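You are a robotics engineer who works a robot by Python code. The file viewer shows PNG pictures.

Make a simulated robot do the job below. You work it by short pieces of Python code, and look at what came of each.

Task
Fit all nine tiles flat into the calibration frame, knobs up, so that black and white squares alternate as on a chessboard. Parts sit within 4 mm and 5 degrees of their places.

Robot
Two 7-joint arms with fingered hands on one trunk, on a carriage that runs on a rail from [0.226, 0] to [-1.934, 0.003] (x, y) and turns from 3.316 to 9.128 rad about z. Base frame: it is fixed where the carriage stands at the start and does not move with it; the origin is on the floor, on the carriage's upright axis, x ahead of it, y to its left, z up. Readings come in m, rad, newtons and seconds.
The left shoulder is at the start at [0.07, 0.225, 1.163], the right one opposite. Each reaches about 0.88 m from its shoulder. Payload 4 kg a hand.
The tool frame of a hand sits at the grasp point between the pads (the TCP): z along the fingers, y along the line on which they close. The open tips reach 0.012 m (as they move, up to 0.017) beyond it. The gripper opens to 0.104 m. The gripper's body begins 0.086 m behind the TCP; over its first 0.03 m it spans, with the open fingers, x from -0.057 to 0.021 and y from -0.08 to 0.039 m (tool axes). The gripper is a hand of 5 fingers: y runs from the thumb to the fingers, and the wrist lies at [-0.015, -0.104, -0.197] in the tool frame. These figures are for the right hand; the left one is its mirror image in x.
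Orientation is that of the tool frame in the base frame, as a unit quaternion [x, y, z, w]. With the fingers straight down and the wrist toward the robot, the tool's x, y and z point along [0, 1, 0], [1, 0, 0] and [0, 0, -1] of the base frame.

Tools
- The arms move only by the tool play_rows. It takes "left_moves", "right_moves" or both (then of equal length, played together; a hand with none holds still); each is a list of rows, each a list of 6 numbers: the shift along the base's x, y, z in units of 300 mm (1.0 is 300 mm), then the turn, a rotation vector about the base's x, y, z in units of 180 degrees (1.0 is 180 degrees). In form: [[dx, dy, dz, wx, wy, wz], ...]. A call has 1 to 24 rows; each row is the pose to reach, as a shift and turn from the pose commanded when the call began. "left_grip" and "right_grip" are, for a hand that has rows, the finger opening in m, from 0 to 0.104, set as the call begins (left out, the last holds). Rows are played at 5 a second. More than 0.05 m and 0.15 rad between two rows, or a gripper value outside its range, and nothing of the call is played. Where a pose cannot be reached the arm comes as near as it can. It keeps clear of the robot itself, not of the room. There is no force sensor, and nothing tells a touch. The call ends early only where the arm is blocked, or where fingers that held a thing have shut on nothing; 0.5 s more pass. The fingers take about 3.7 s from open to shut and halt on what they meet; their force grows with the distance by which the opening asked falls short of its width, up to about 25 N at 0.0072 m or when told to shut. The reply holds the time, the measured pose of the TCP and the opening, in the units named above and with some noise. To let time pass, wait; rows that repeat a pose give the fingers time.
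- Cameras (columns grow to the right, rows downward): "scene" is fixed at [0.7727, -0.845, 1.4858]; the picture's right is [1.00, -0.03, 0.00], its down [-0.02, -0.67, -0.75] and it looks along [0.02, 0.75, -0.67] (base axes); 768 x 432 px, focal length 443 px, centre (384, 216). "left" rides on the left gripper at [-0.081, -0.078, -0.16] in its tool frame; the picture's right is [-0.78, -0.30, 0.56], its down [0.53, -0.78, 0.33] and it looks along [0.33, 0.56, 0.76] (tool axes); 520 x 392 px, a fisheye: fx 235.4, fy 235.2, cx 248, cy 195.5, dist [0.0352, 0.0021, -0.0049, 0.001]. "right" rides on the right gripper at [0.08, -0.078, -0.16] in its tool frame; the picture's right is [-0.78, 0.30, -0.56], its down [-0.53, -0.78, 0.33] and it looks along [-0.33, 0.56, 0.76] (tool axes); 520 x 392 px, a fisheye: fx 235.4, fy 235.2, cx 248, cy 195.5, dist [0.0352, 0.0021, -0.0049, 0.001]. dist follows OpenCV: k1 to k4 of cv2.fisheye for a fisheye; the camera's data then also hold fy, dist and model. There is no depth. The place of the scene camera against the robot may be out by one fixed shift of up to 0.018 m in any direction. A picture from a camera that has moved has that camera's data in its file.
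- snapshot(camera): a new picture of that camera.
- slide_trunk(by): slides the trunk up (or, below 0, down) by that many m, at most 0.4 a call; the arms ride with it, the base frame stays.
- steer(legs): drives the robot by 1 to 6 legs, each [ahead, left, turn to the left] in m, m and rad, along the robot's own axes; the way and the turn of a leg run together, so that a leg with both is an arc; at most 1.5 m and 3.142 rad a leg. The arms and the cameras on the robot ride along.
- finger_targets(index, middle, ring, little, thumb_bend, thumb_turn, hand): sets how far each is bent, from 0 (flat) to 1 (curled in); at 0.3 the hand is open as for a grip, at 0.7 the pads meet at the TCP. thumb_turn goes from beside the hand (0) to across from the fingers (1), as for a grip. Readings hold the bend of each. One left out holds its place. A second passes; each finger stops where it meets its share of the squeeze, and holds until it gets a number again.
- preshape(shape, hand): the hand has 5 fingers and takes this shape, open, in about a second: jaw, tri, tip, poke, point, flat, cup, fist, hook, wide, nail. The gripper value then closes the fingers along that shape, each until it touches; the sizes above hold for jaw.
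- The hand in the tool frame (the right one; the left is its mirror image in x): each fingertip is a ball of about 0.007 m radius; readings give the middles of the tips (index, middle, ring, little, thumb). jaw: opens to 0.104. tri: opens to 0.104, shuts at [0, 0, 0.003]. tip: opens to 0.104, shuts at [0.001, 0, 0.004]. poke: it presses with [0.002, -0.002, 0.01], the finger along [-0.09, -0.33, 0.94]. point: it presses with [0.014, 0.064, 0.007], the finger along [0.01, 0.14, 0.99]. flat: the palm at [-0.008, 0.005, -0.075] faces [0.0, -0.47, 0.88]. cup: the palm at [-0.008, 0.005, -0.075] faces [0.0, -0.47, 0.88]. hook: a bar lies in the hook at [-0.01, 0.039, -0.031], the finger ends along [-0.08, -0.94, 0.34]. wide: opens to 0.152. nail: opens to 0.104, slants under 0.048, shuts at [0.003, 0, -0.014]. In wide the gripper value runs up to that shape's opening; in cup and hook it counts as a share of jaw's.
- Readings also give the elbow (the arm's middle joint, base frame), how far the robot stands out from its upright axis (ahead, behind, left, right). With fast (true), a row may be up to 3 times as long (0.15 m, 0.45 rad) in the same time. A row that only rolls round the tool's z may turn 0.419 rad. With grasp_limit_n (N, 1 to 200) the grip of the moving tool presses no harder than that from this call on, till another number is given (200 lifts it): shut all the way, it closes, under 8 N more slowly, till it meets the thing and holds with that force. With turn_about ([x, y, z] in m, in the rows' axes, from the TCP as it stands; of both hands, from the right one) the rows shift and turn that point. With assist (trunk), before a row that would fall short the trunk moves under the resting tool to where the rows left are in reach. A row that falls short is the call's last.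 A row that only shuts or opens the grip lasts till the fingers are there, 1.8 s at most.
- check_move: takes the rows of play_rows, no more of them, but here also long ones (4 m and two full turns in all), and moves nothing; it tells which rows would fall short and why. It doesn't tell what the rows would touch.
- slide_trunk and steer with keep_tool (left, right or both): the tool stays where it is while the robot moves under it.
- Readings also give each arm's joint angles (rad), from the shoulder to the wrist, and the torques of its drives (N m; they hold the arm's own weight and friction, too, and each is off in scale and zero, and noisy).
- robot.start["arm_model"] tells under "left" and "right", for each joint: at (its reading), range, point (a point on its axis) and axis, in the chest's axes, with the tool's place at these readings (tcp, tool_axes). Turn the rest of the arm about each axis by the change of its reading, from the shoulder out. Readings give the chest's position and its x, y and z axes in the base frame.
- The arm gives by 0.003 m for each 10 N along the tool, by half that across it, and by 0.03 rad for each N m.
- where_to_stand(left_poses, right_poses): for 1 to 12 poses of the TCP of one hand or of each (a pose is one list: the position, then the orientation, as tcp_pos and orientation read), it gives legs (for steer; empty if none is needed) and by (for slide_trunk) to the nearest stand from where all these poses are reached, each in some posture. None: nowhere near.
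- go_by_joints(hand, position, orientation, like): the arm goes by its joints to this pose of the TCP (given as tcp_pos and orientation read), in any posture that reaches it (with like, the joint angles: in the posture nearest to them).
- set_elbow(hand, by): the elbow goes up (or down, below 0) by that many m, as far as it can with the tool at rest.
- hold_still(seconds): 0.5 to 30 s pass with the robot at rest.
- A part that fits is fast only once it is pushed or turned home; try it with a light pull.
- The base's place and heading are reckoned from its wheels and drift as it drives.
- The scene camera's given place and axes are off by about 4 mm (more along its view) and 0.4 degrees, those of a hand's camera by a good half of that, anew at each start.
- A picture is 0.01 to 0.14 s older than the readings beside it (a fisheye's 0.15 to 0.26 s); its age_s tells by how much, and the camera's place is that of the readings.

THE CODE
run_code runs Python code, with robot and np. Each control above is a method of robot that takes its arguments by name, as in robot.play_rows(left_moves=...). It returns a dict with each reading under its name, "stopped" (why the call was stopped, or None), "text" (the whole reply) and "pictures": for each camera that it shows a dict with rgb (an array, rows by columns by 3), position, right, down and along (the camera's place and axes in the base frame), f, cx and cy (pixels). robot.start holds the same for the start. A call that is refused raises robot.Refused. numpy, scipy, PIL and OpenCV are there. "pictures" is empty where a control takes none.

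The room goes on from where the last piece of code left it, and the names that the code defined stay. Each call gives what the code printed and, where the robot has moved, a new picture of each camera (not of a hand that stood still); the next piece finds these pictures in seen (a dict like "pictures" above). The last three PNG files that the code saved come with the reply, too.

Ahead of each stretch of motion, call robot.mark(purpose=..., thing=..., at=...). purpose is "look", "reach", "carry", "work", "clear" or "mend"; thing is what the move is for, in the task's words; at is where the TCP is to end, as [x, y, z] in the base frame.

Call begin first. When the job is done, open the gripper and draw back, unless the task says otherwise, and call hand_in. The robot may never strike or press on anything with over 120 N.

Request:
begin()

```text
The code runs in /workdir/runs/start0.
time_s: 0.0
left_tcp_pos: [0.601, 0.1706, 1.0967]
left_orientation: [0.707, 0.707, -0.001, -0.001]
left_width: 0.1034
left_shape: jaw
left_bend: [0.3, 0.3, 0.3, 0.3, 0.3, 0.97]
left_fingertips: [[-0.0058, 0.0571, 0.003], [0.0108, 0.0596, 0.0041], [0.0281, 0.0599, 0.0], [0.0442, 0.0565, -0.0184], [-0.0004, -0.0589, 0.0017]]
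left_joint angles: [1.26, 0.531, -0.712, 1.772, 0.81, -1.88, 0.756]
left_joint torques: [25.41, -0.44, 8.08, -0.47, -0.49, 0.22, 0.02]
left_elbow: [0.3597, 0.3858, 1.086]
right_tcp_pos: [0.5228, -0.3588, 0.9987]
right_orientation: [0.707, 0.707, 0.0, 0.0]
right_width: 0.1035
right_shape: jaw
right_bend: [0.3, 0.3, 0.3, 0.3, 0.3, 0.97]
right_fingertips: [[0.0059, 0.0581, 0.0026], [-0.0104, 0.0587, 0.0036], [-0.0277, 0.0592, 0.0004], [-0.0427, 0.0569, -0.0194], [0.0009, -0.059, 0.0009]]
right_joint angles: [0.71, 1.192, -0.436, 2.042, -2.077, 1.442, -2.541]
right_joint torques: [10.17, 8.41, 6.06, 1.27, -0.44, -0.75, -0.01]
right_elbow: [0.1713, -0.5383, 1.0697]
trunk travel left (down, up): [-0.658, 0.282]
robot x, y, heading: [-0.0003, 0.0014, 0.0]
stands out: [0.678, 2.154, 0.465, 0.616]
chest position: [-0.0016, -0.0003, 1.1621]
chest axes: [[1.0, 0.0, 0.0], [0.0, 1.0, 0.0], [0.0, 0.0, 1.0]]
at 0 s; pictures: scene, right, left
```

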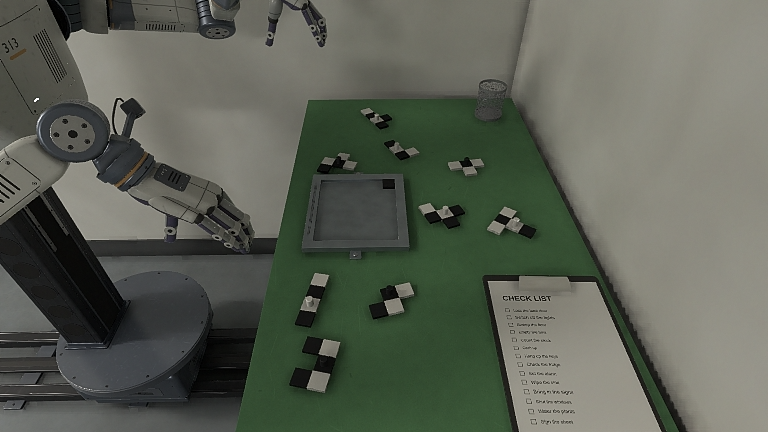

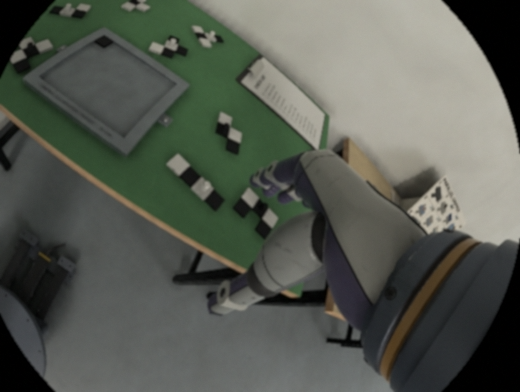

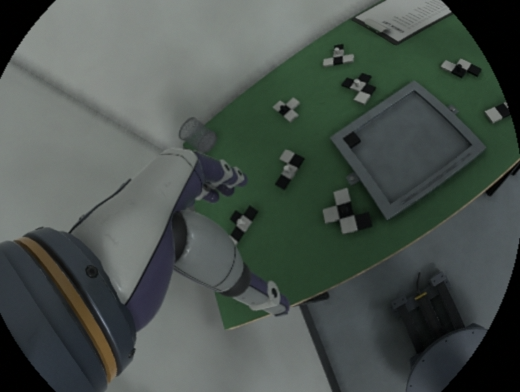

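```python
import cv2, pickle
from PIL import Image
S=robot.start
print(S.keys())
for k,p in S['pictures'].items():
    print(k,{a:(b if a!='rgb' else b.shape) for a,b in p.items()})
print(S['arm_model'])
im=S['pictures']['scene']['rgb']
Image.fromarray(im[90:270,290:560]).resize((1620,1080),Image.BICUBIC).save('a.png')
Image.fromarray(im[240:410,270:440]).resize((1020,1020),Image.BICUBIC).save('b.png')
```

```text
dict_keys(['stopped', 'text', 'time_s', 'left_tcp_pos', 'left_orientation', 'left_width', 'left_shape', 'left_bend', 'left_fingertips', 'left_joint angles', 'left_joint torques', 'left_elbow', 'right_tcp_pos', 'right_orientation', 'right_width', 'right_shape', 'right_bend', 'right_fingertips', 'right_joint angles', 'right_joint torques', 'right_elbow', 'trunk travel left (down, up)', 'robot x, y, heading', 'stands out', 'chest position', 'chest axes', 'pictures', 'arm_model'])
scene {'position': array([ 0.7727, -0.845 ,  1.4858]), 'right': array([ 0.9997, -0.0263,  0.    ]), 'down': array([-0.0175, -0.6662, -0.7455]), 'along': array([ 0.0196,  0.7453, -0.6665]), 'f': 442.8, 'cx': 384.0, 'cy': 216.0, 'age_s': 0.023, 'rgb': (432, 768, 3)}
right {'position': array([ 0.4439, -0.2796,  1.1579]), 'right': array([ 0.2958, -0.7765,  0.5565]), 'down': array([-0.7769, -0.5344, -0.3328]), 'along': array([ 0.5558, -0.3339, -0.7613]), 'f': 235.4, 'cx': 248.0, 'cy': 195.5, 'fy': 235.2, 'dist': array([ 0.0352,  0.0021, -0.0049,  0.001 ]), 'model': 'fisheye', 'age_s': 0.17, 'rgb': (392, 520, 3)}
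left {'position': array([0.5242, 0.089 , 1.2568]), 'right': array([-0.2952, -0.7769, -0.5562]), 'down': array([-0.7767,  0.5341, -0.3338]), 'along': array([ 0.5563,  0.3334, -0.7612]), 'f': 235.4, 'cx': 248.0, 'cy': 195.5, 'fy': 235.2, 'dist': array([ 0.0352,  0.0021, -0.0049,  0.001 ]), 'model': 'fisheye', 'age_s': 0.21, 'rgb': (392, 520, 3)}
{'left': {'at': [1.2603, 0.53128, -0.71227, 1.77221, 0.81001, -1.87937, 0.75608], 'range': [[-1.15192, 2.96706], [-0.40143, 2.56563], [-2.56563, 2.56563], [0.03491, 2.51327], [-2.86234, 2.86234], [-2.00713, 2.00713], [-3.00197, 3.00197]], 'point': [[0.07, 0.155, 0.0], [0.07, 0.225, 0.0], [0.1537, 0.2767, -0.0269], [0.36, 0.386, -0.0772], [0.4163, 0.3267, -0.0123], [0.4971, 0.1845, 0.1313], [0.5302, 0.1845, 0.0873]], 'axis': [[0.0, -1.0, 0.0], [0.3055, 0.0, 0.9522], [-0.821, -0.5066, 0.2634], [0.1654, -0.6526, -0.7395], [-0.3712, 0.6534, -0.6597], [-0.5478, -0.7278, -0.4126], [-0.6016, -0.0001, 0.7988]], 'slides': [False, False, False, False, False, False, False], 'tcp': [0.6015, 0.1695, -0.066], 'tool_axes': [[-0.0004, 1.0, -0.0001], [1.0, 0.0004, -0.0003], [-0.0003, -0.0001, -1.0]]}, 'right': {'at': [0.71105, 1.19119, -0.43651, 2.04116, -2.07659, 1.44164, -2.54068], 'range': [[-1.15192, 2.96706], [-0.40143, 2.56563], [-2.56563, 2.56563], [0.03491, 2.51327], [-2.86234, 2.86234], [-2.00713, 2.00713], [-3.00197, 3.00197]], 'point': [[0.07, -0.155, 0.0], [0.07, -0.225, 0.0], [0.0947, -0.3197, -0.0286], [0.1711, -0.5377, -0.0896], [0.2588, -0.4954, -0.0521], [0.4178, -0.3734, 0.0327], [0.4509, -0.3734, -0.0113]], 'axis': [[0.0, -1.0, 0.0], [-0.7577, 0.0, -0.6526], [0.2418, -0.9288, -0.2808], [-0.2291, -0.3358, 0.9136], [0.7308, 0.5606, 0.3893], [-0.4514, 0.8248, -0.3403], [0.6018, -0.0002, -0.7986]], 'slides': [False, False, False, False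, False, False, False], 'tcp': [0.5222, -0.3584, -0.1646], 'tool_axes': [[0.0001, 1.0, -0.0001], [1.0, -0.0001, 0.0], [0.0, -0.0001, -1.0]]}}
at 0 s; pictures: a.png, b.png
```

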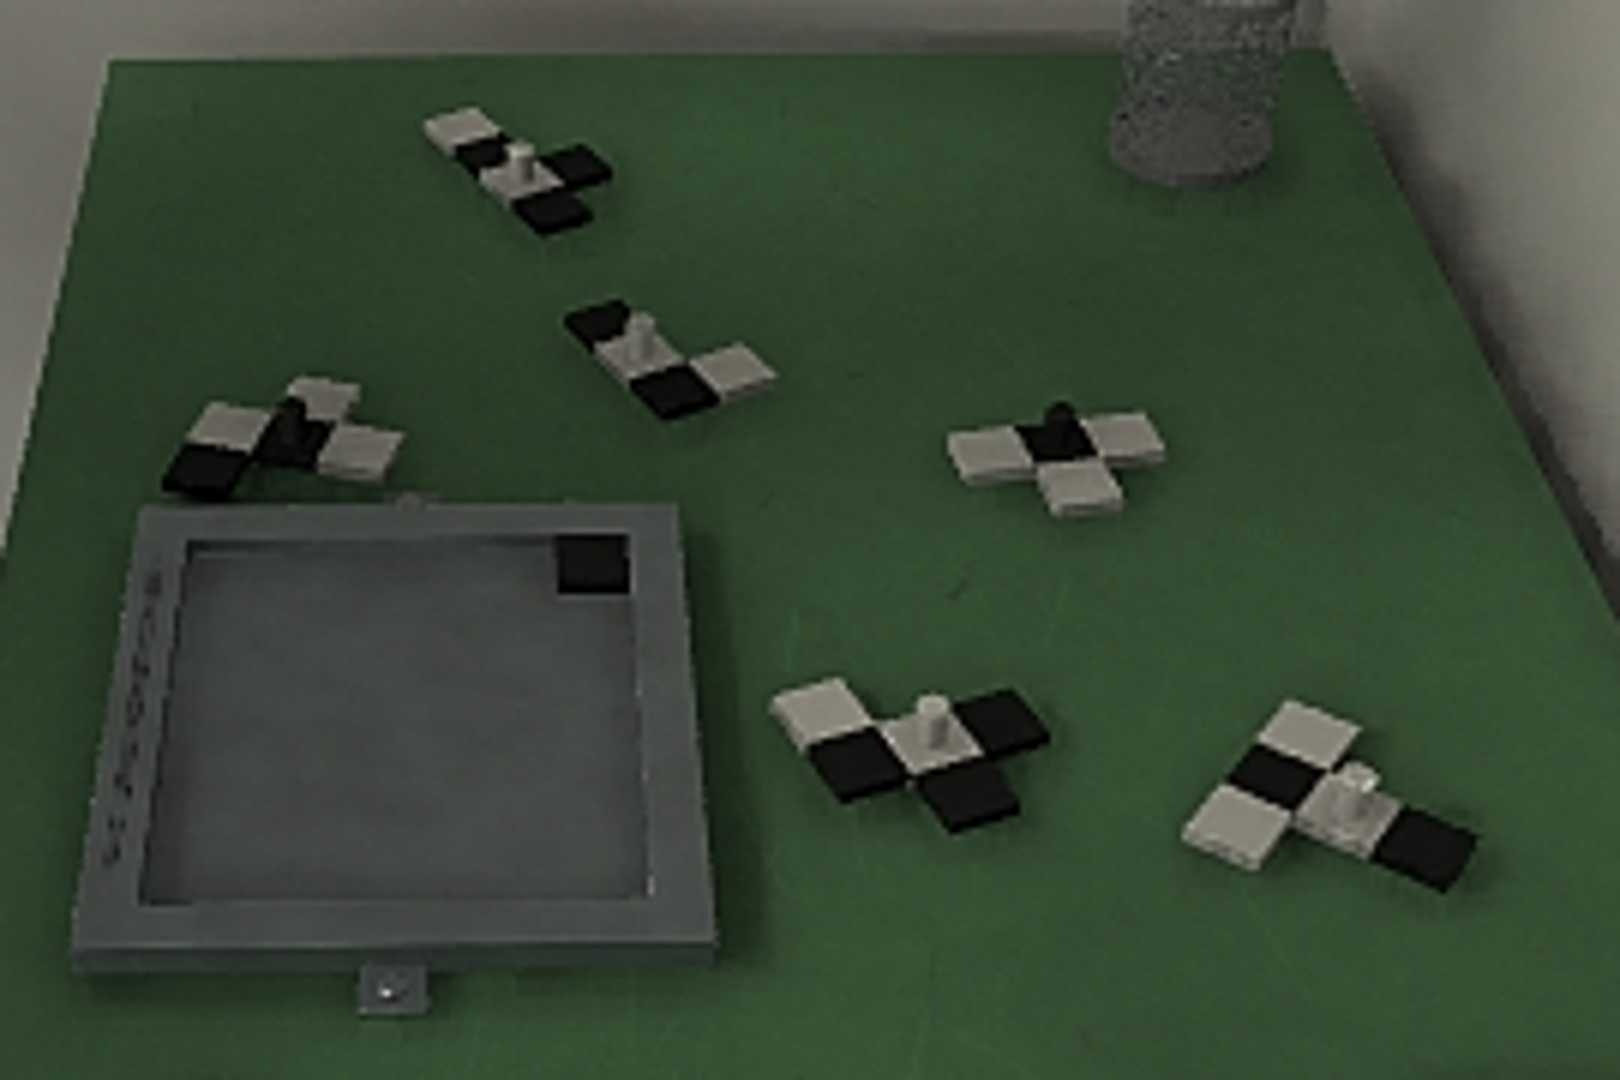

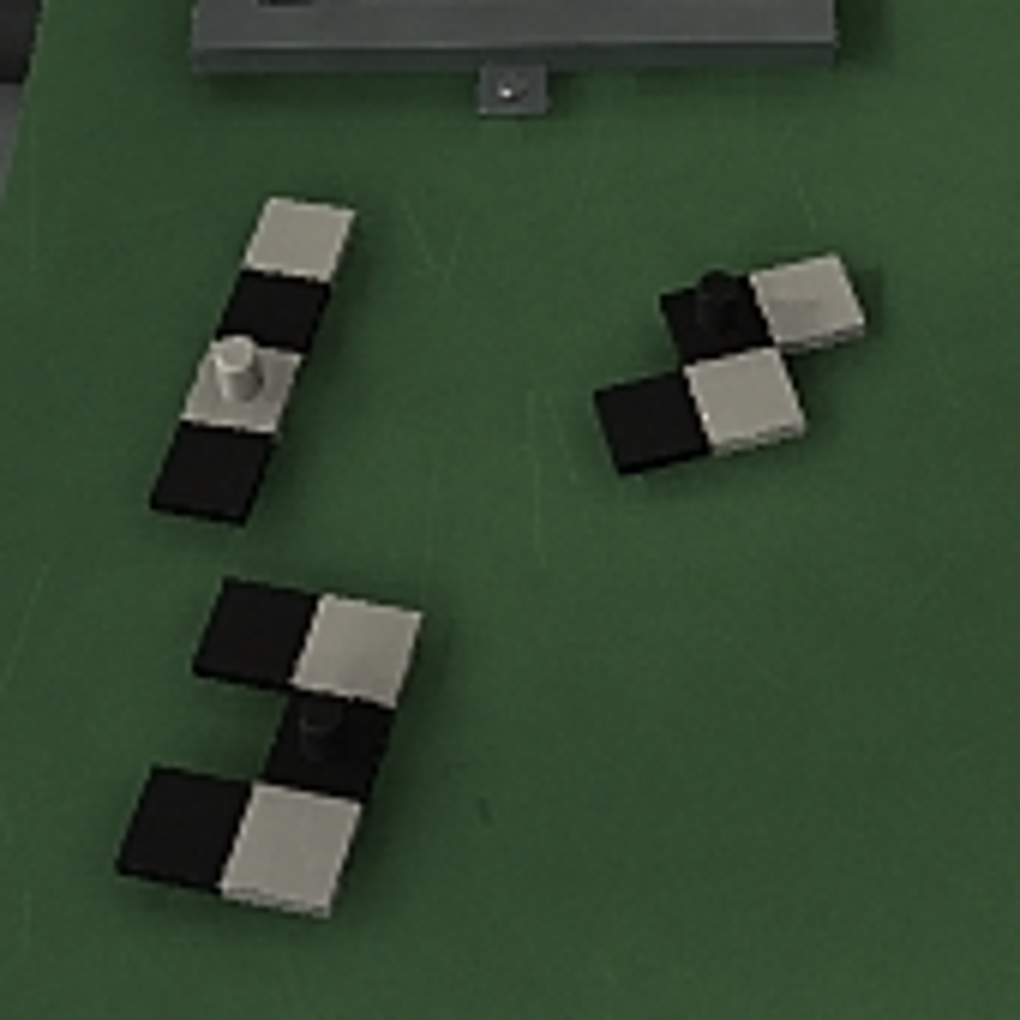

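```python
import time
def snap(cam,n=6):
    ps=[]
    for i in range(n):
        r=robot.snapshot(camera=cam); ps.append(r['pictures'][cam])
    p=dict(ps[-1]); p['rgb']=np.mean([q['rgb'].astype(float) for q in ps],0)
    for k in ['position','right','down','along']:
        p[k]=np.mean([q[k] for q in ps],0)
    p['reply']={k:v for k,v in r.items() if k!='pictures'}
    return p
t=time.time()
P0={c:snap(c,10) for c in ['scene','left','right']}
print(time.time()-t)
print(P0['left']['reply'])
def save(name,im,s=1,g=1.0):
    im=np.clip(255*(np.clip(im,0,255)/255.)**g,0,255).astype(np.uint8)
    I=Image.fromarray(im)
    if s!=1: I=I.resize((int(im.shape[1]*s),int(im.shape[0]*s)),Image.BICUBIC)
    I.save(name)
save('a.png',P0['left']['rgb'][20:260,210:520],5,0.7)
save('b.png',P0['right']['rgb'][0:250,0:300],5,0.7)
for c in P0: print({k:P0[c][k] for k in ['position','right','down','along']})
```

```text
7.554487705230713
{'stopped': None, 'text': 'taken', 'taken': ''}
{'position': array([ 0.7727, -0.845 ,  1.4858]), 'right': array([ 0.9997, -0.0263,  0.    ]), 'down': array([-0.0175, -0.6662, -0.7455]), 'along': array([ 0.0196,  0.7453, -0.6665])}
{'position': array([0.5242, 0.089 , 1.2568]), 'right': array([-0.2952, -0.7769, -0.5562]), 'down': array([-0.7767,  0.5341, -0.3338]), 'along': array([ 0.5563,  0.3334, -0.7612])}
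{'position': array([ 0.4439, -0.2796,  1.1579]), 'right': array([ 0.2958, -0.7765,  0.5565]), 'down': array([-0.7769, -0.5344, -0.3328]), 'along': array([ 0.5558, -0.3339, -0.7613])}
at 0 s; pictures: a.png, b.png
```

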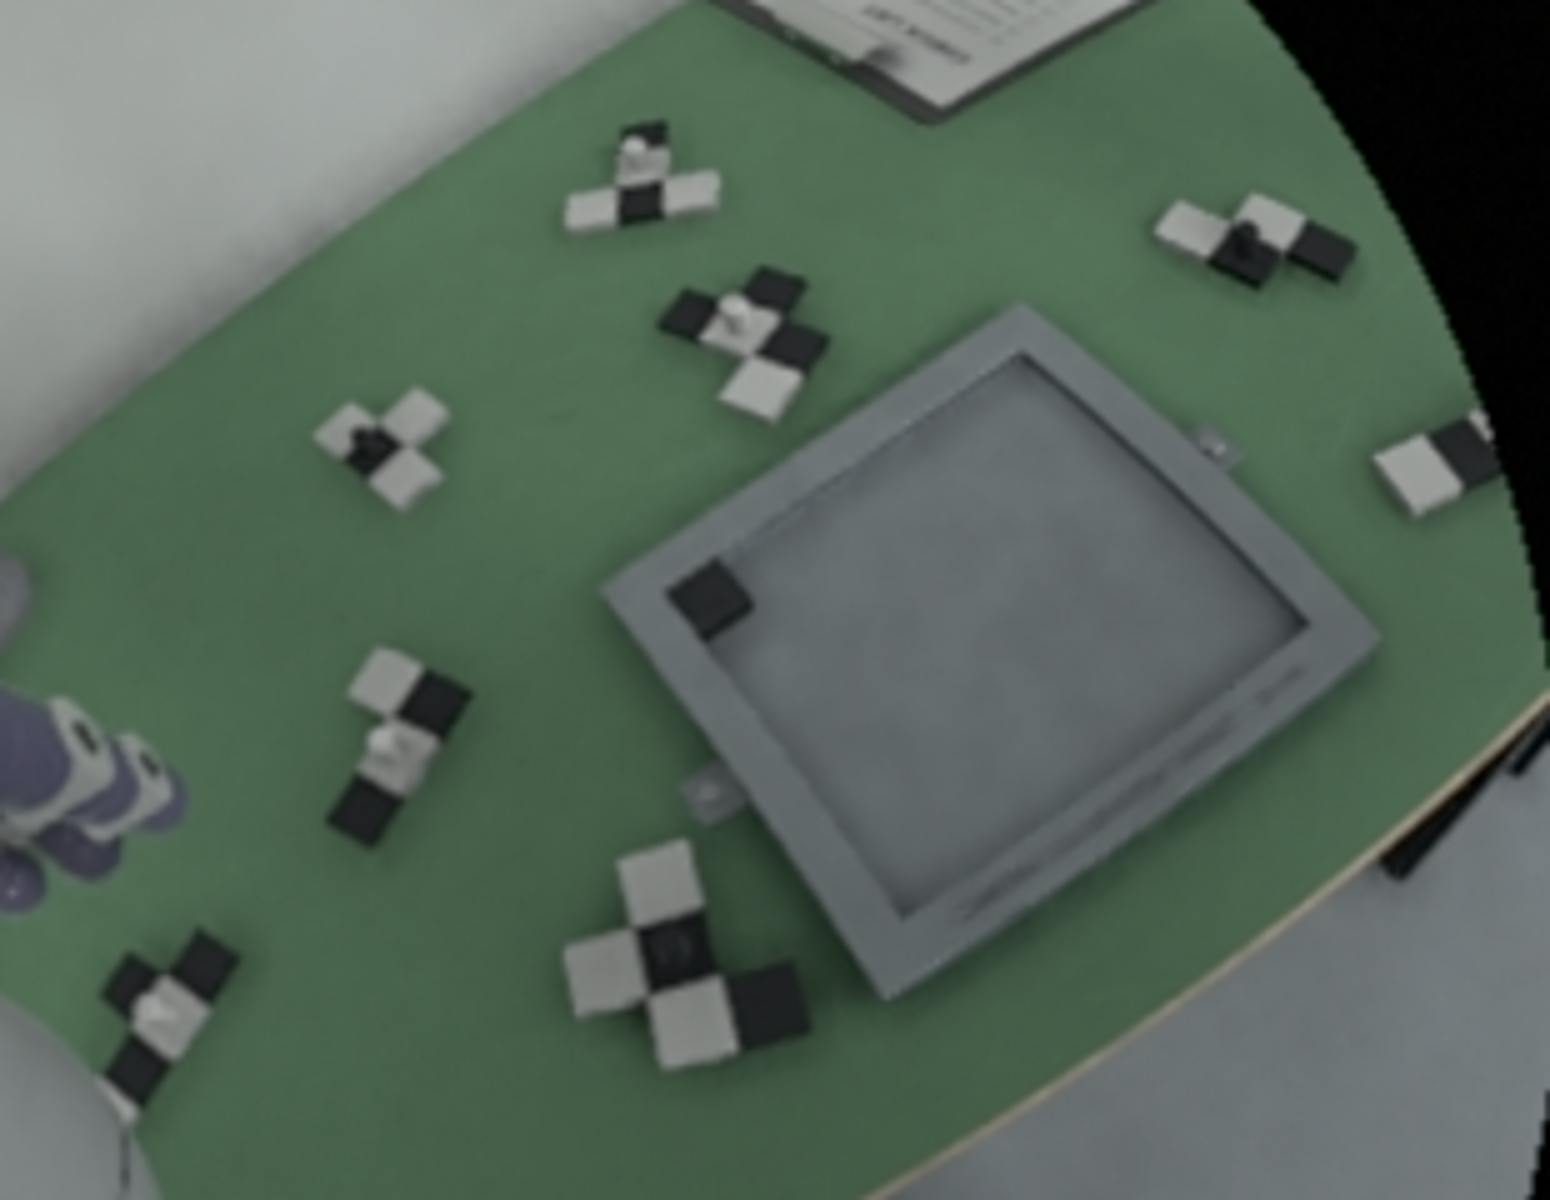

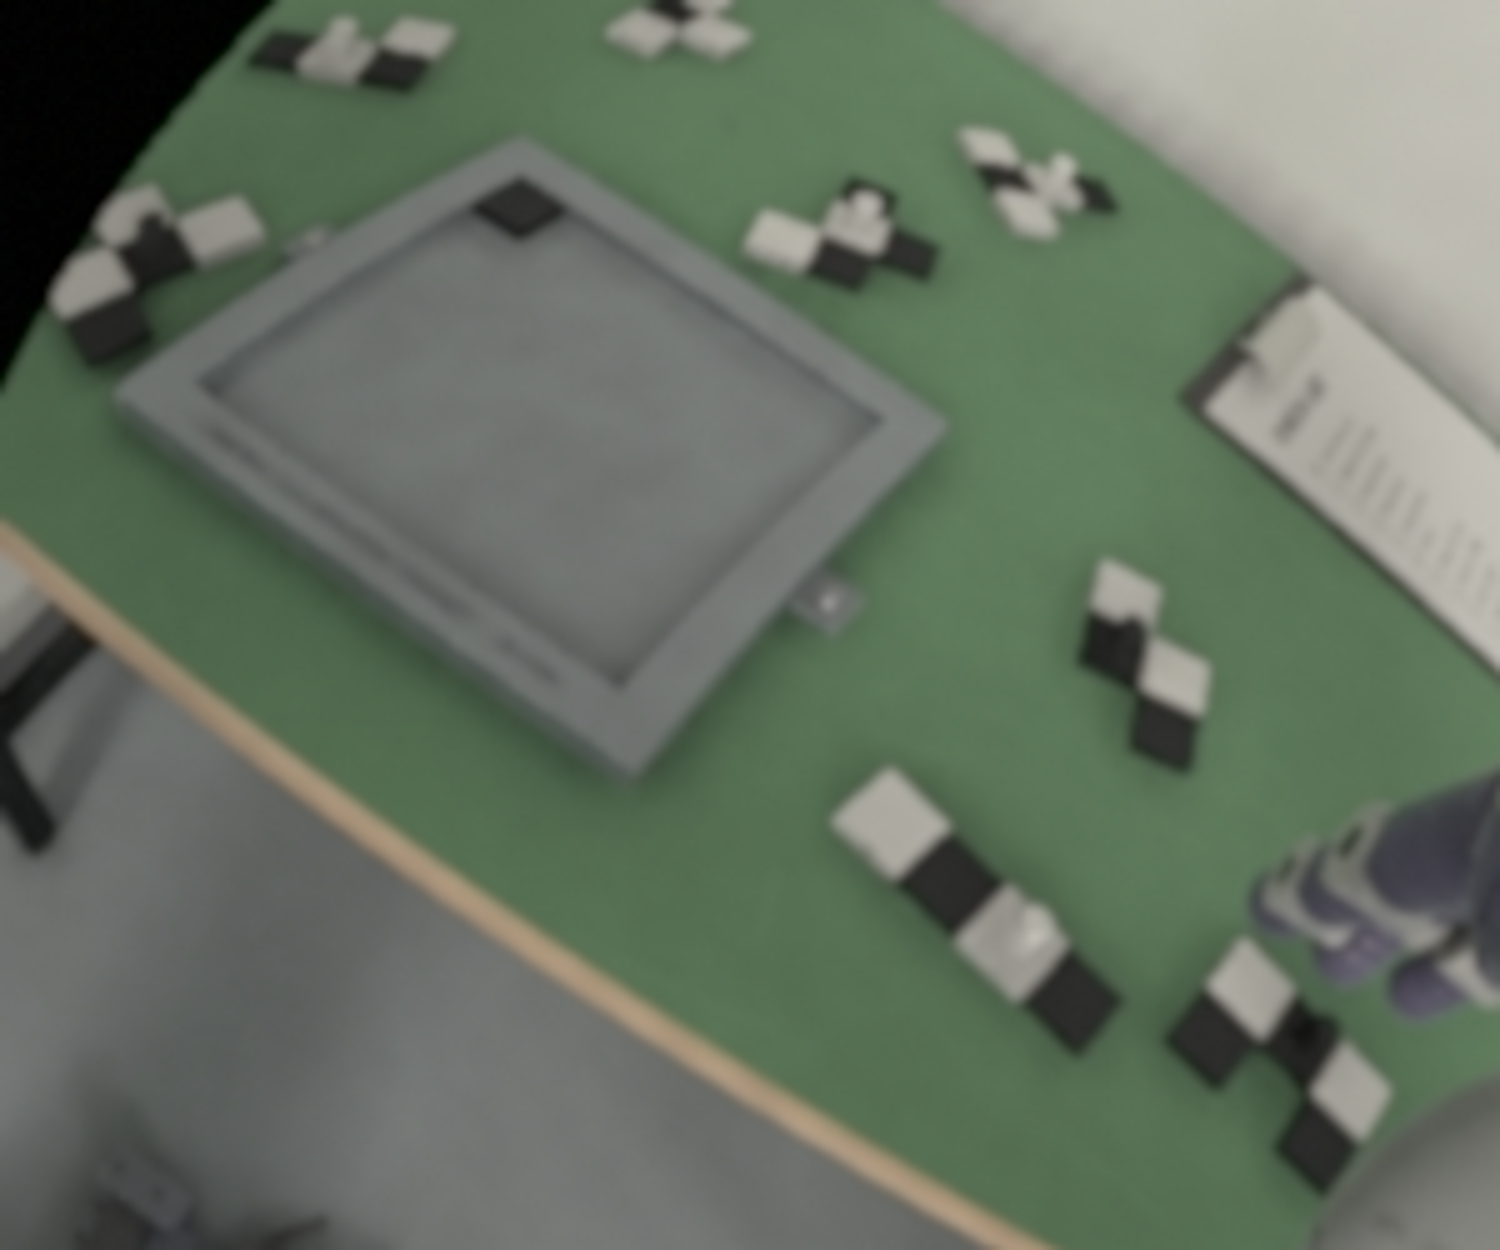

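```python
from scipy.spatial.transform import Rotation as Rot
from scipy.optimize import least_squares
def camR(p):
    M=np.array([p['right'],p['down'],p['along']]).T
    u,s,vt=np.linalg.svd(M); return u@vt
def proj(p,X):
    X=np.asarray(X,float); c=(X-p['position'])@camR(p)
    if 'dist' in p:
        r=np.hypot(c[...,0],c[...,1]); th=np.arctan2(r,c[...,2]); k=p['dist']
        td=th*(1+k[0]*th**2+k[1]*th**4+k[2]*th**6+k[3]*th**8); s=td/np.maximum(r,1e-12)
        return np.stack([p['f']*c[...,0]*s+p['cx'],p['fy']*c[...,1]*s+p['cy']],-1)
    return np.stack([p['f']*c[...,0]/c[...,2]+p['cx']-.5,p['f']*c[...,1]/c[...,2]+p['cy']-.5],-1)
def ray(p,uv):
    uv=np.asarray(uv,float)
    if 'dist' in p:
        a=(uv[...,0]-p['cx'])/p['f']; b=(uv[...,1]-p['cy'])/p['fy']; td=np.hypot(a,b); th=td.copy(); k=p['dist']
        for i in range(20): th=td/(1+k[0]*th**2+k[1]*th**4+k[2]*th**6+k[3]*th**8)
        s=np.sin(th)/np.maximum(td,1e-12); d=np.stack([a*s,b*s,np.cos(th)],-1)
    else:
        d=np.stack([(uv[...,0]+.5-p['cx'])/p['f'],(uv[...,1]+.5-p['cy'])/p['f'],np.ones(uv.shape[:-1])],-1); d/=np.linalg.norm(d,axis=-1,keepdims=True)
    return d@camR(p).T
def onz(p,uv,z):
    d=ray(p,uv); t=(z-p['position'][2])/d[...,2]; return p['position']+d*t[...,None]
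def tri(obs):
    A=np.zeros((3,3));b=np.zeros(3)
    for p,uv in obs:
        d=ray(p,uv); M=np.eye(3)-np.outer(d,d); A+=M; b+=M@p['position']
    X=np.linalg.solve(A,b); return X,[np.round(proj(p,X)-uv,1) for p,uv in obs]
def ortho(p,z,x0,x1,y0,y1,res=0.0005):
    # picture: up = +x, left = +y
    xs=np.arange(x1,x0,-res); ys=np.arange(y1,y0,-res)
    X=np.stack(list(np.meshgrid(xs,ys,indexing='ij'))+[np.full((len(xs),len(ys)),z)],-1)
    uv=proj(p,X).astype(np.float32)
    return cv2.remap(p['rgb'].astype(np.float32),uv[...,0],uv[...,1],cv2.INTER_CUBIC)
sc=lambda u,v:np.array([290+u/6-.5,90+v/6-.5])
lf=lambda u,v:np.array([210+u/5-.5,20+v/5-.5])
rt=lambda u,v:np.array([u/5-.5,v/5-.5])
pts={'o++':(sc(679,505),lf(598,591),rt(523,132)),'o+-':(sc(718,940),lf(1021,300),rt(950,421)),'o--':(sc(72,948),lf(1384,636),rt(634,768)),'o-+':(sc(142,508),lf(886,1000),rt(112,394)),
'i++':(sc(628,535),lf(665,596),rt(522,175)),'i+-':(sc(655,898),lf(1021,351),rt(886,418)),'i--':(sc(138,902),lf(1311,625),rt(622,692)),'i-+':(sc(188,540),lf(903,921),rt(195,382))}
for k,(a,b,c) in pts.items():
    X,r=tri([(P0['scene'],a),(P0['left'],b),(P0['right'],c)]); X2,r2=tri([(P0['left'],b),(P0['right'],c)])
    print(k,X.round(4),r,X2.round(4),r2)
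```

```text
o++ [0.8449 0.0436 0.8253] [array([0.4, 1.4]), array([ 0.6, -0.7]), array([-1.5, -1.4])] [0.8512 0.0445 0.8177] [array([-0.1, -0.4]), array([-0.4,  0.3])]
o+- [ 0.8435 -0.2059  0.8245] [array([0.3, 1.1]), array([0.9, 0.1]), array([-0.7, -1.6])] [ 0.8491 -0.2082  0.8182] [array([0.1, 0.3]), array([ 0.3, -0.2])]
o-- [ 0.6222 -0.2056  0.826 ] [array([0.9, 1.2]), array([ 1.6, -0.1]), array([-1.8, -1.7])] [ 0.6259 -0.2079  0.8181] [array([0., 0.]), array([ 0., -0.])]
o-+ [0.6233 0.0433 0.8262] [array([0.7, 2.1]), array([1.3, 0.1]), array([-1.9, -2.9])] [0.6268 0.0442 0.8159] [array([0. , 0.2]), array([ 0.1, -0.1])]
i++ [0.8223 0.0216 0.8251] [array([0.3, 1.9]), array([ 0.6, -0.6]), array([-1.5, -2.1])] [0.829  0.0219 0.8158] [array([-0.1, -0.2]), array([-0.2,  0.1])]
i+- [ 0.8225 -0.1845  0.8233] [array([0.2, 1.4]), array([ 0.8, -0.3]), array([-1.1, -1.7])] [ 0.828  -0.187   0.8162] [array([-0., -0.]), array([-0.,  0.])]
i-- [ 0.6433 -0.1845  0.8253] [array([1.1, 1.7]), array([ 2. , -0.1]), array([-2.4, -2.5])] [ 0.6485 -0.1874  0.8146] [array([0. , 0.1]), array([ 0.1, -0. ])]
i-+ [0.6447 0.0218 0.8264] [array([1. , 1.8]), array([ 1.5, -0.3]), array([-2.4, -2.3])] [0.6493 0.0226 0.8163] [array([-0.1, -0.3]), array([-0.3,  0.2])]
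at 0 s; pictures: none, as the robot has not moved
```

```python
def adj(p,d):
    q=dict(p); q['position']=p['position']+d[:3]; Rm=Rot.from_rotvec(d[3:6]).as_matrix()
    for k in ['right','down','along']: q[k]=Rm@p[k]
    return q
Xs={k:tri([(P0['left'],b),(P0['right'],c)])[0] for k,(a,b,c) in pts.items()}
def f(d):
    q=adj(P0['scene'],d)
    return np.concatenate([proj(q,Xs[k])-pts[k][0] for k in pts]+[d[:3]/0.012*.3,d[3:]/0.005*.3])
r=least_squares(f,np.zeros(6)); print(r.x,r.fun.round(2))
Sc=adj(P0['scene'],r.x)
save('a.png',ortho(Sc,0.807,0.55,1.15,-0.55,0.4,0.0006),1,0.7)
save('b.png',ortho(P0['left'],0.807,0.55,1.15,-0.55,0.4,0.0006),1,0.8)
save('c.png',ortho(P0['right'],0.807,0.55,1.15,-0.55,0.4,0.0006),1,0.8)
```

```text
[-0.00063266 -0.0022662  -0.00740211 -0.00350238 -0.01029247 -0.00044578] [ 0.2  -0.63 -0.09 -0.49 -0.52 -0.61 -0.36  0.2   0.22  0.55 -0.3   0.03
  0.59  1.05  0.33 -0.06 -0.02 -0.06 -0.19 -0.21 -0.62 -0.03]
at 0 s; pictures: a.png, b.png, c.png
```

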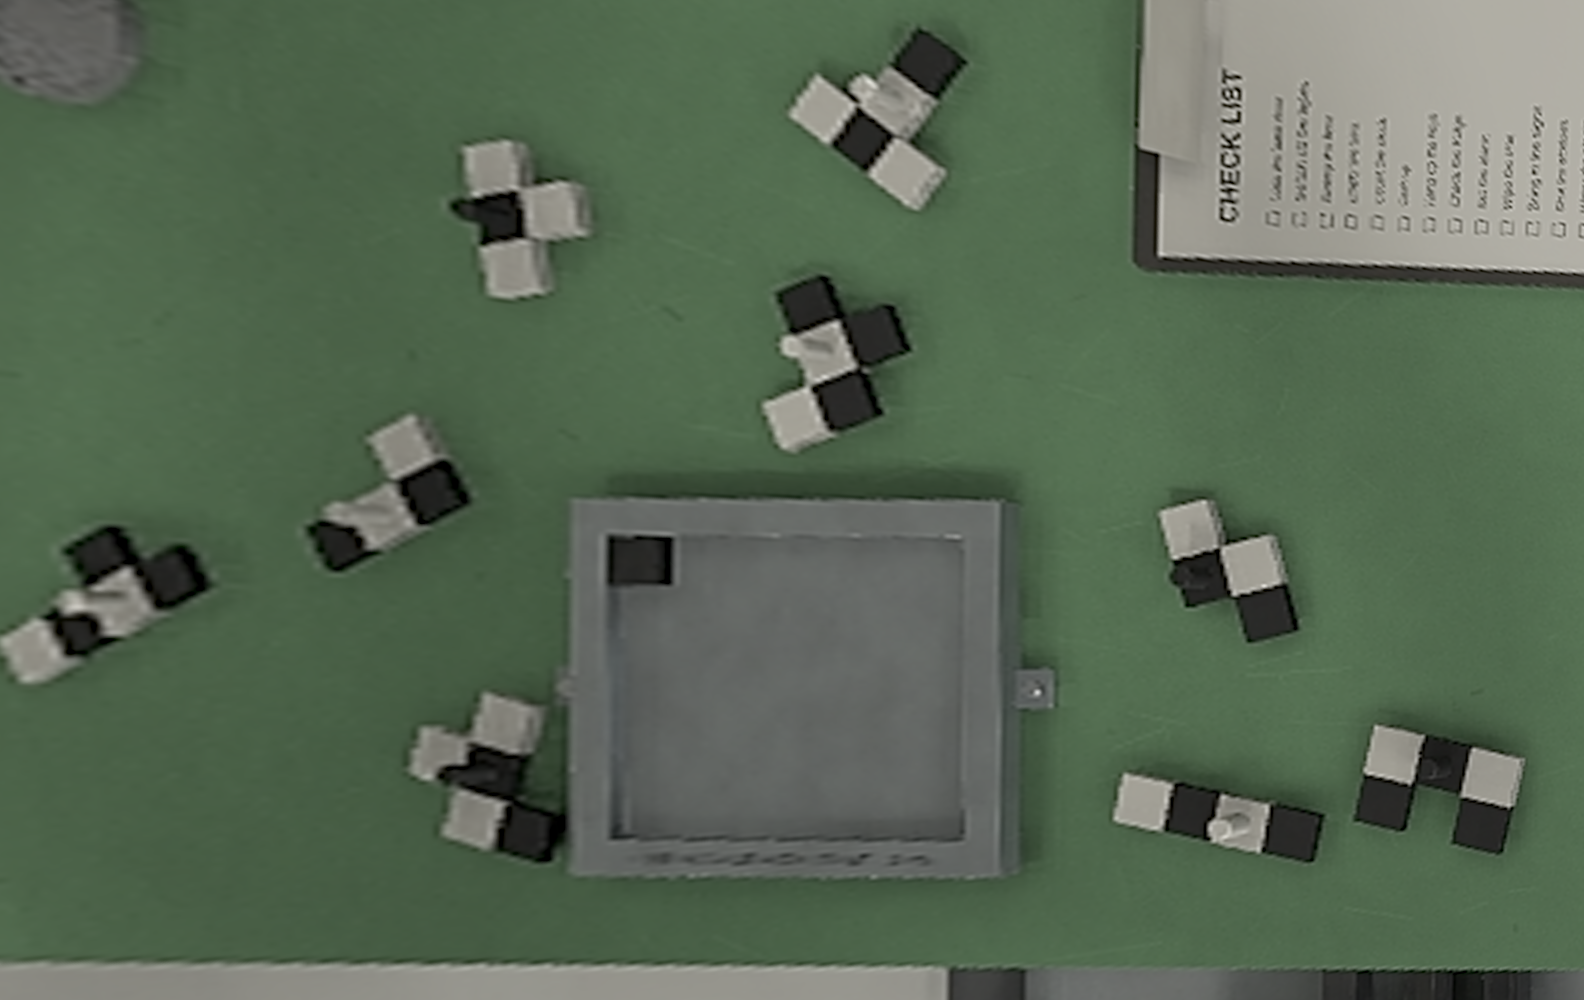

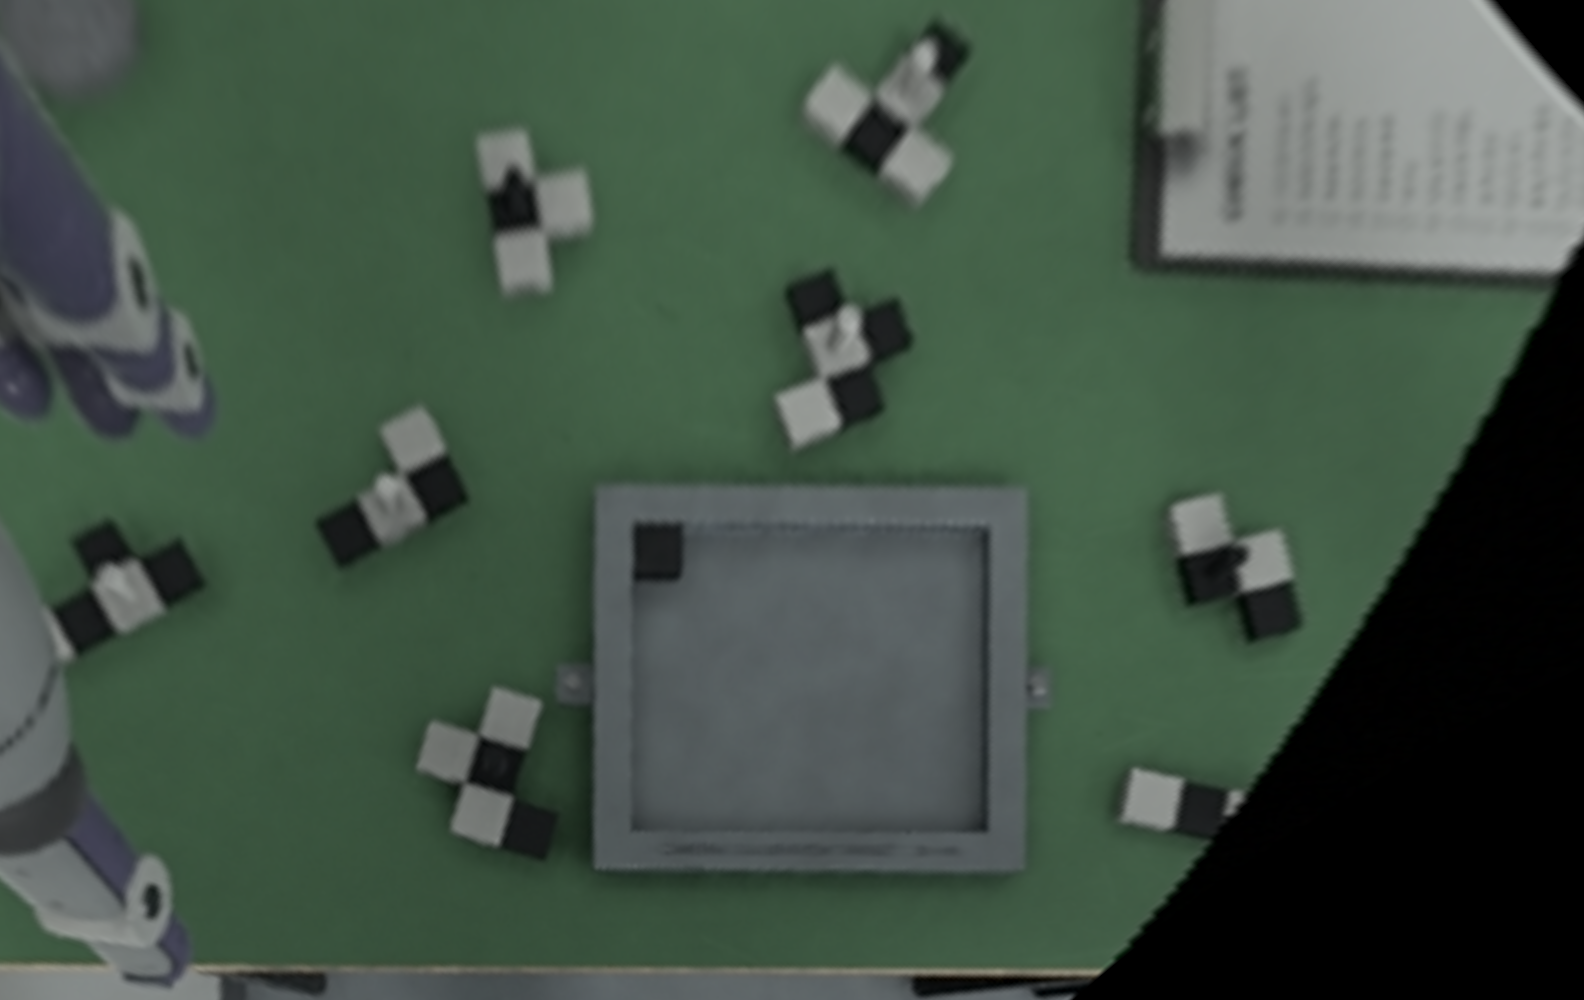

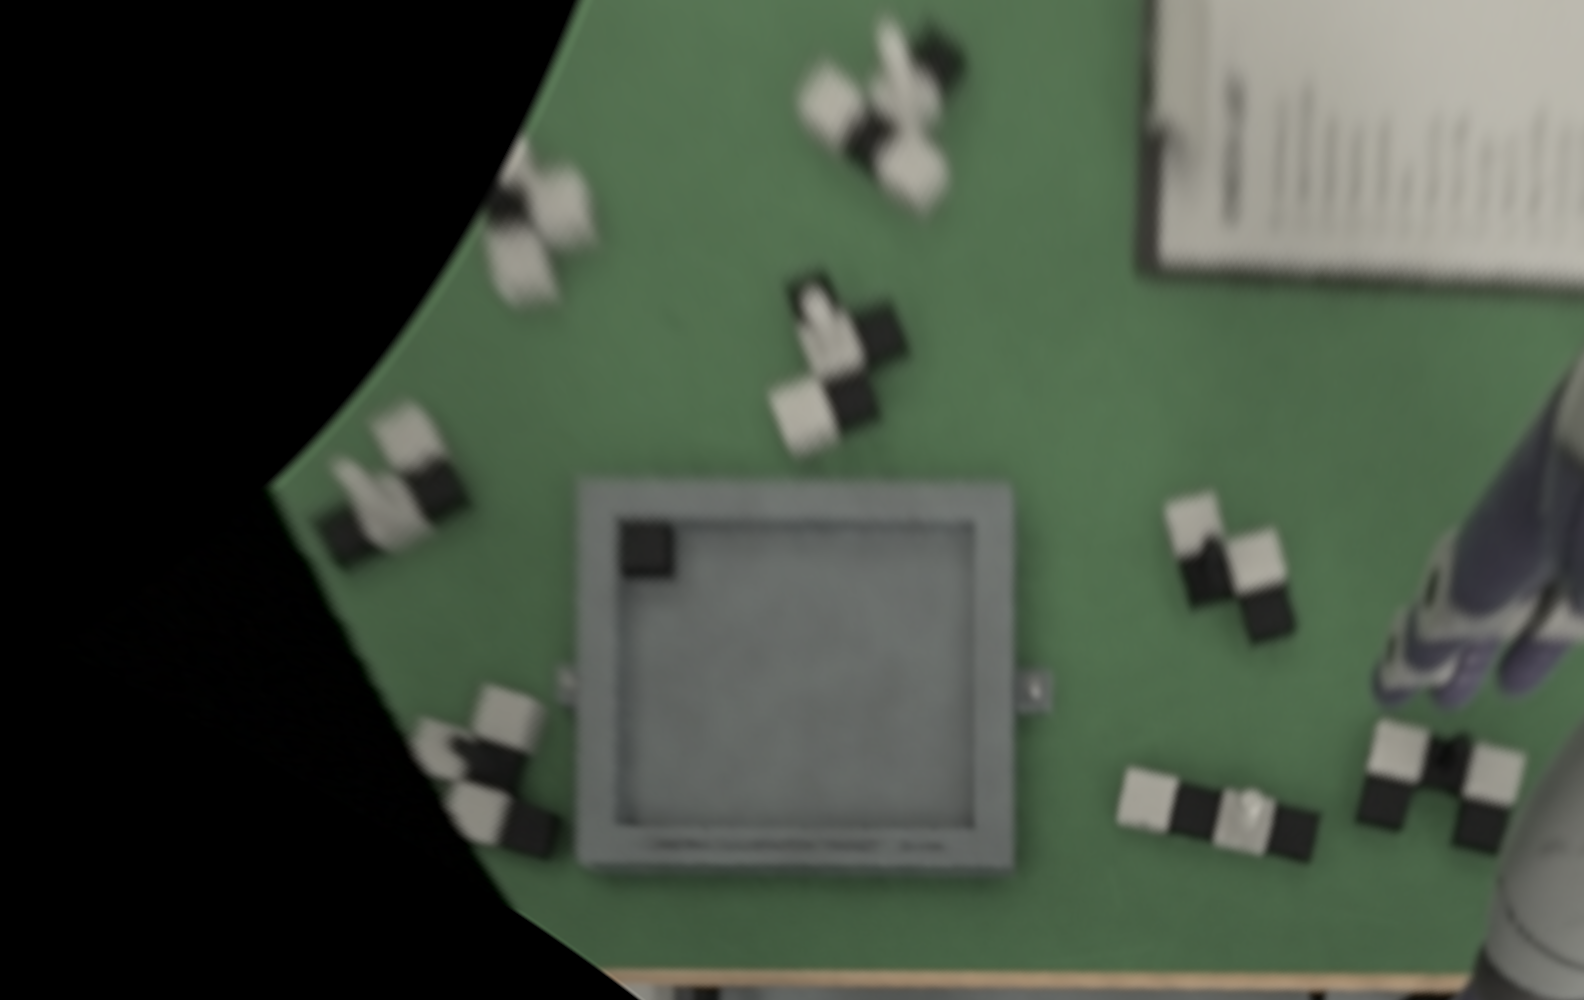

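```python
def px(u,v): return [1.15-v*.0006,0.4-u*.0006]
T={
'Y':dict(c=[(0,0),(0,-1),(0,1),(0,2),(1,0)],w=1,p=px(125,600)+[28]),
'L':dict(c=[(0,0),(0,1),(0,-1),(1,-1)],w=1,p=px(390,512)+[27]),
'T4':dict(c=[(0,0),(1,0),(-1,0),(0,-1)],w=0,p=px(510,212)+[9]),
'Fa':dict(c=[(0,0),(1,0),(0,1),(-1,0),(-1,-1)],w=0,p=px(495,765)+[-15]),
'Fb':dict(c=[(0,0),(1,0),(0,-1),(-1,0),(-1,1)],w=1,p=px(832,348)+[21]),
'T5':dict(c=[(0,0),(1,0),(-1,0),(-1,1),(-1,-1)],w=1,p=px(905,98)+[-37]),
'S':dict(c=[(0,0),(1,0),(0,-1),(-1,-1)],w=0,p=px(1208,575)+[14]),
'I':dict(c=[(0,0),(0,1),(0,2),(0,-1)],w=1,p=px(1243,820)+[-12]),
'U':dict(c=[(0,0),(0,1),(0,-1),(-1,1),(-1,-1)],w=0,p=px(1445,763)+[-13])}
def rotc(c,k):
    for _ in range(k%4): c=[(-b,a) for a,b in c]
    return c
free={(i,j) for i in range(6) for j in range(7)}-{(5,6)}
PL={}
for n,t in T.items():
    PL[n]=[]
    for k in range(4):
        for (i,j) in free:
            white=((i+j)%2)!=((5+6)%2)
            if white!=bool(t['w']): continue
            cs=frozenset((i+a,j+b) for a,b in rotc(t['c'],k))
            if cs<=free: PL[n].append((i,j,k,cs))
sols=[]
def rec(fr,left,cur):
    if not fr: sols.append(dict(cur)); return
    c=min(fr)
    for n in left:
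        for pl in PL[n]:
            if c in pl[3] and pl[3]<=fr:
                cur[n]=pl; rec(fr-pl[3],left-{n},cur); del cur[n]
rec(frozenset(free),set(T),{})
print(len(sols))
wrap=lambda a:(a+180)%360-180
for s in sols:
    g={c:n+('*' if c==pl[:2] else '') for n,pl in s.items() for c in pl[3]}
    for i in range(5,-1,-1): print(' '.join('%-4s'%g.get((i,j),'#') for j in range(6,-1,-1)))
    print({n:(pl[:3],wrap(pl[2]*90-T[n]['p'][2])) for n,pl in s.items()})
for n in T: print(n,np.round(T[n]['p'],4))
rows=[]
for cam in [Sc,P0['left'],P0['right']]:
    row=[]
    for n in ['I','U','S','Fb','T5','Fa']:
        uv=proj(cam,T[n]['p'][:2]+[0.815])
        pt=cv2.getRectSubPix(cam['rgb'].astype(np.float32),(25,25),(float(round(uv[0])),float(round(uv[1]))))
        if not T[n]['w']: pt=pt*3
        row.append(cv2.resize(pt,None,fx=11,fy=11,interpolation=cv2.INTER_CUBIC))
    rows.append(np.hstack(row))
save('a.png',np.vstack(rows))
```

```text
1
#    U    U*   U    L    L*   L   
Y    U    T4   U    L    Fa   I   
Y    T4   T4*  Fa   Fa*  Fa   I   
Y*   Y    T4   Fb   Fa   T5   I*  
Y    S    S    Fb*  Fb   T5*  I   
S    S*   Fb   Fb   T5   T5   T5  
{'T5': ((1, 1, 0), 37), 'Fb': ((1, 3, 0), -21), 'S': ((0, 5, 1), 76), 'I': ((2, 0, 3), -78), 'Y': ((2, 6, 3), -118), 'Fa': ((3, 2, 1), 105), 'T4': ((3, 4, 2), 171), 'L': ((5, 1, 2), 153), 'U': ((5, 4, 0), 13)}
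Y [ 0.79   0.325 28.   ]
L [ 0.8428  0.166  27.    ]
T4 [1.0228 0.094  9.    ]
Fa [  0.691   0.103 -15.   ]
Fb [ 0.9412 -0.0992 21.    ]
T5 [  1.0912  -0.143  -37.    ]
S [ 0.805  -0.3248 14.    ]
I [  0.658   -0.3458 -12.    ]
U [  0.6922  -0.467  -13.    ]
at 0 s; pictures: a.png
```

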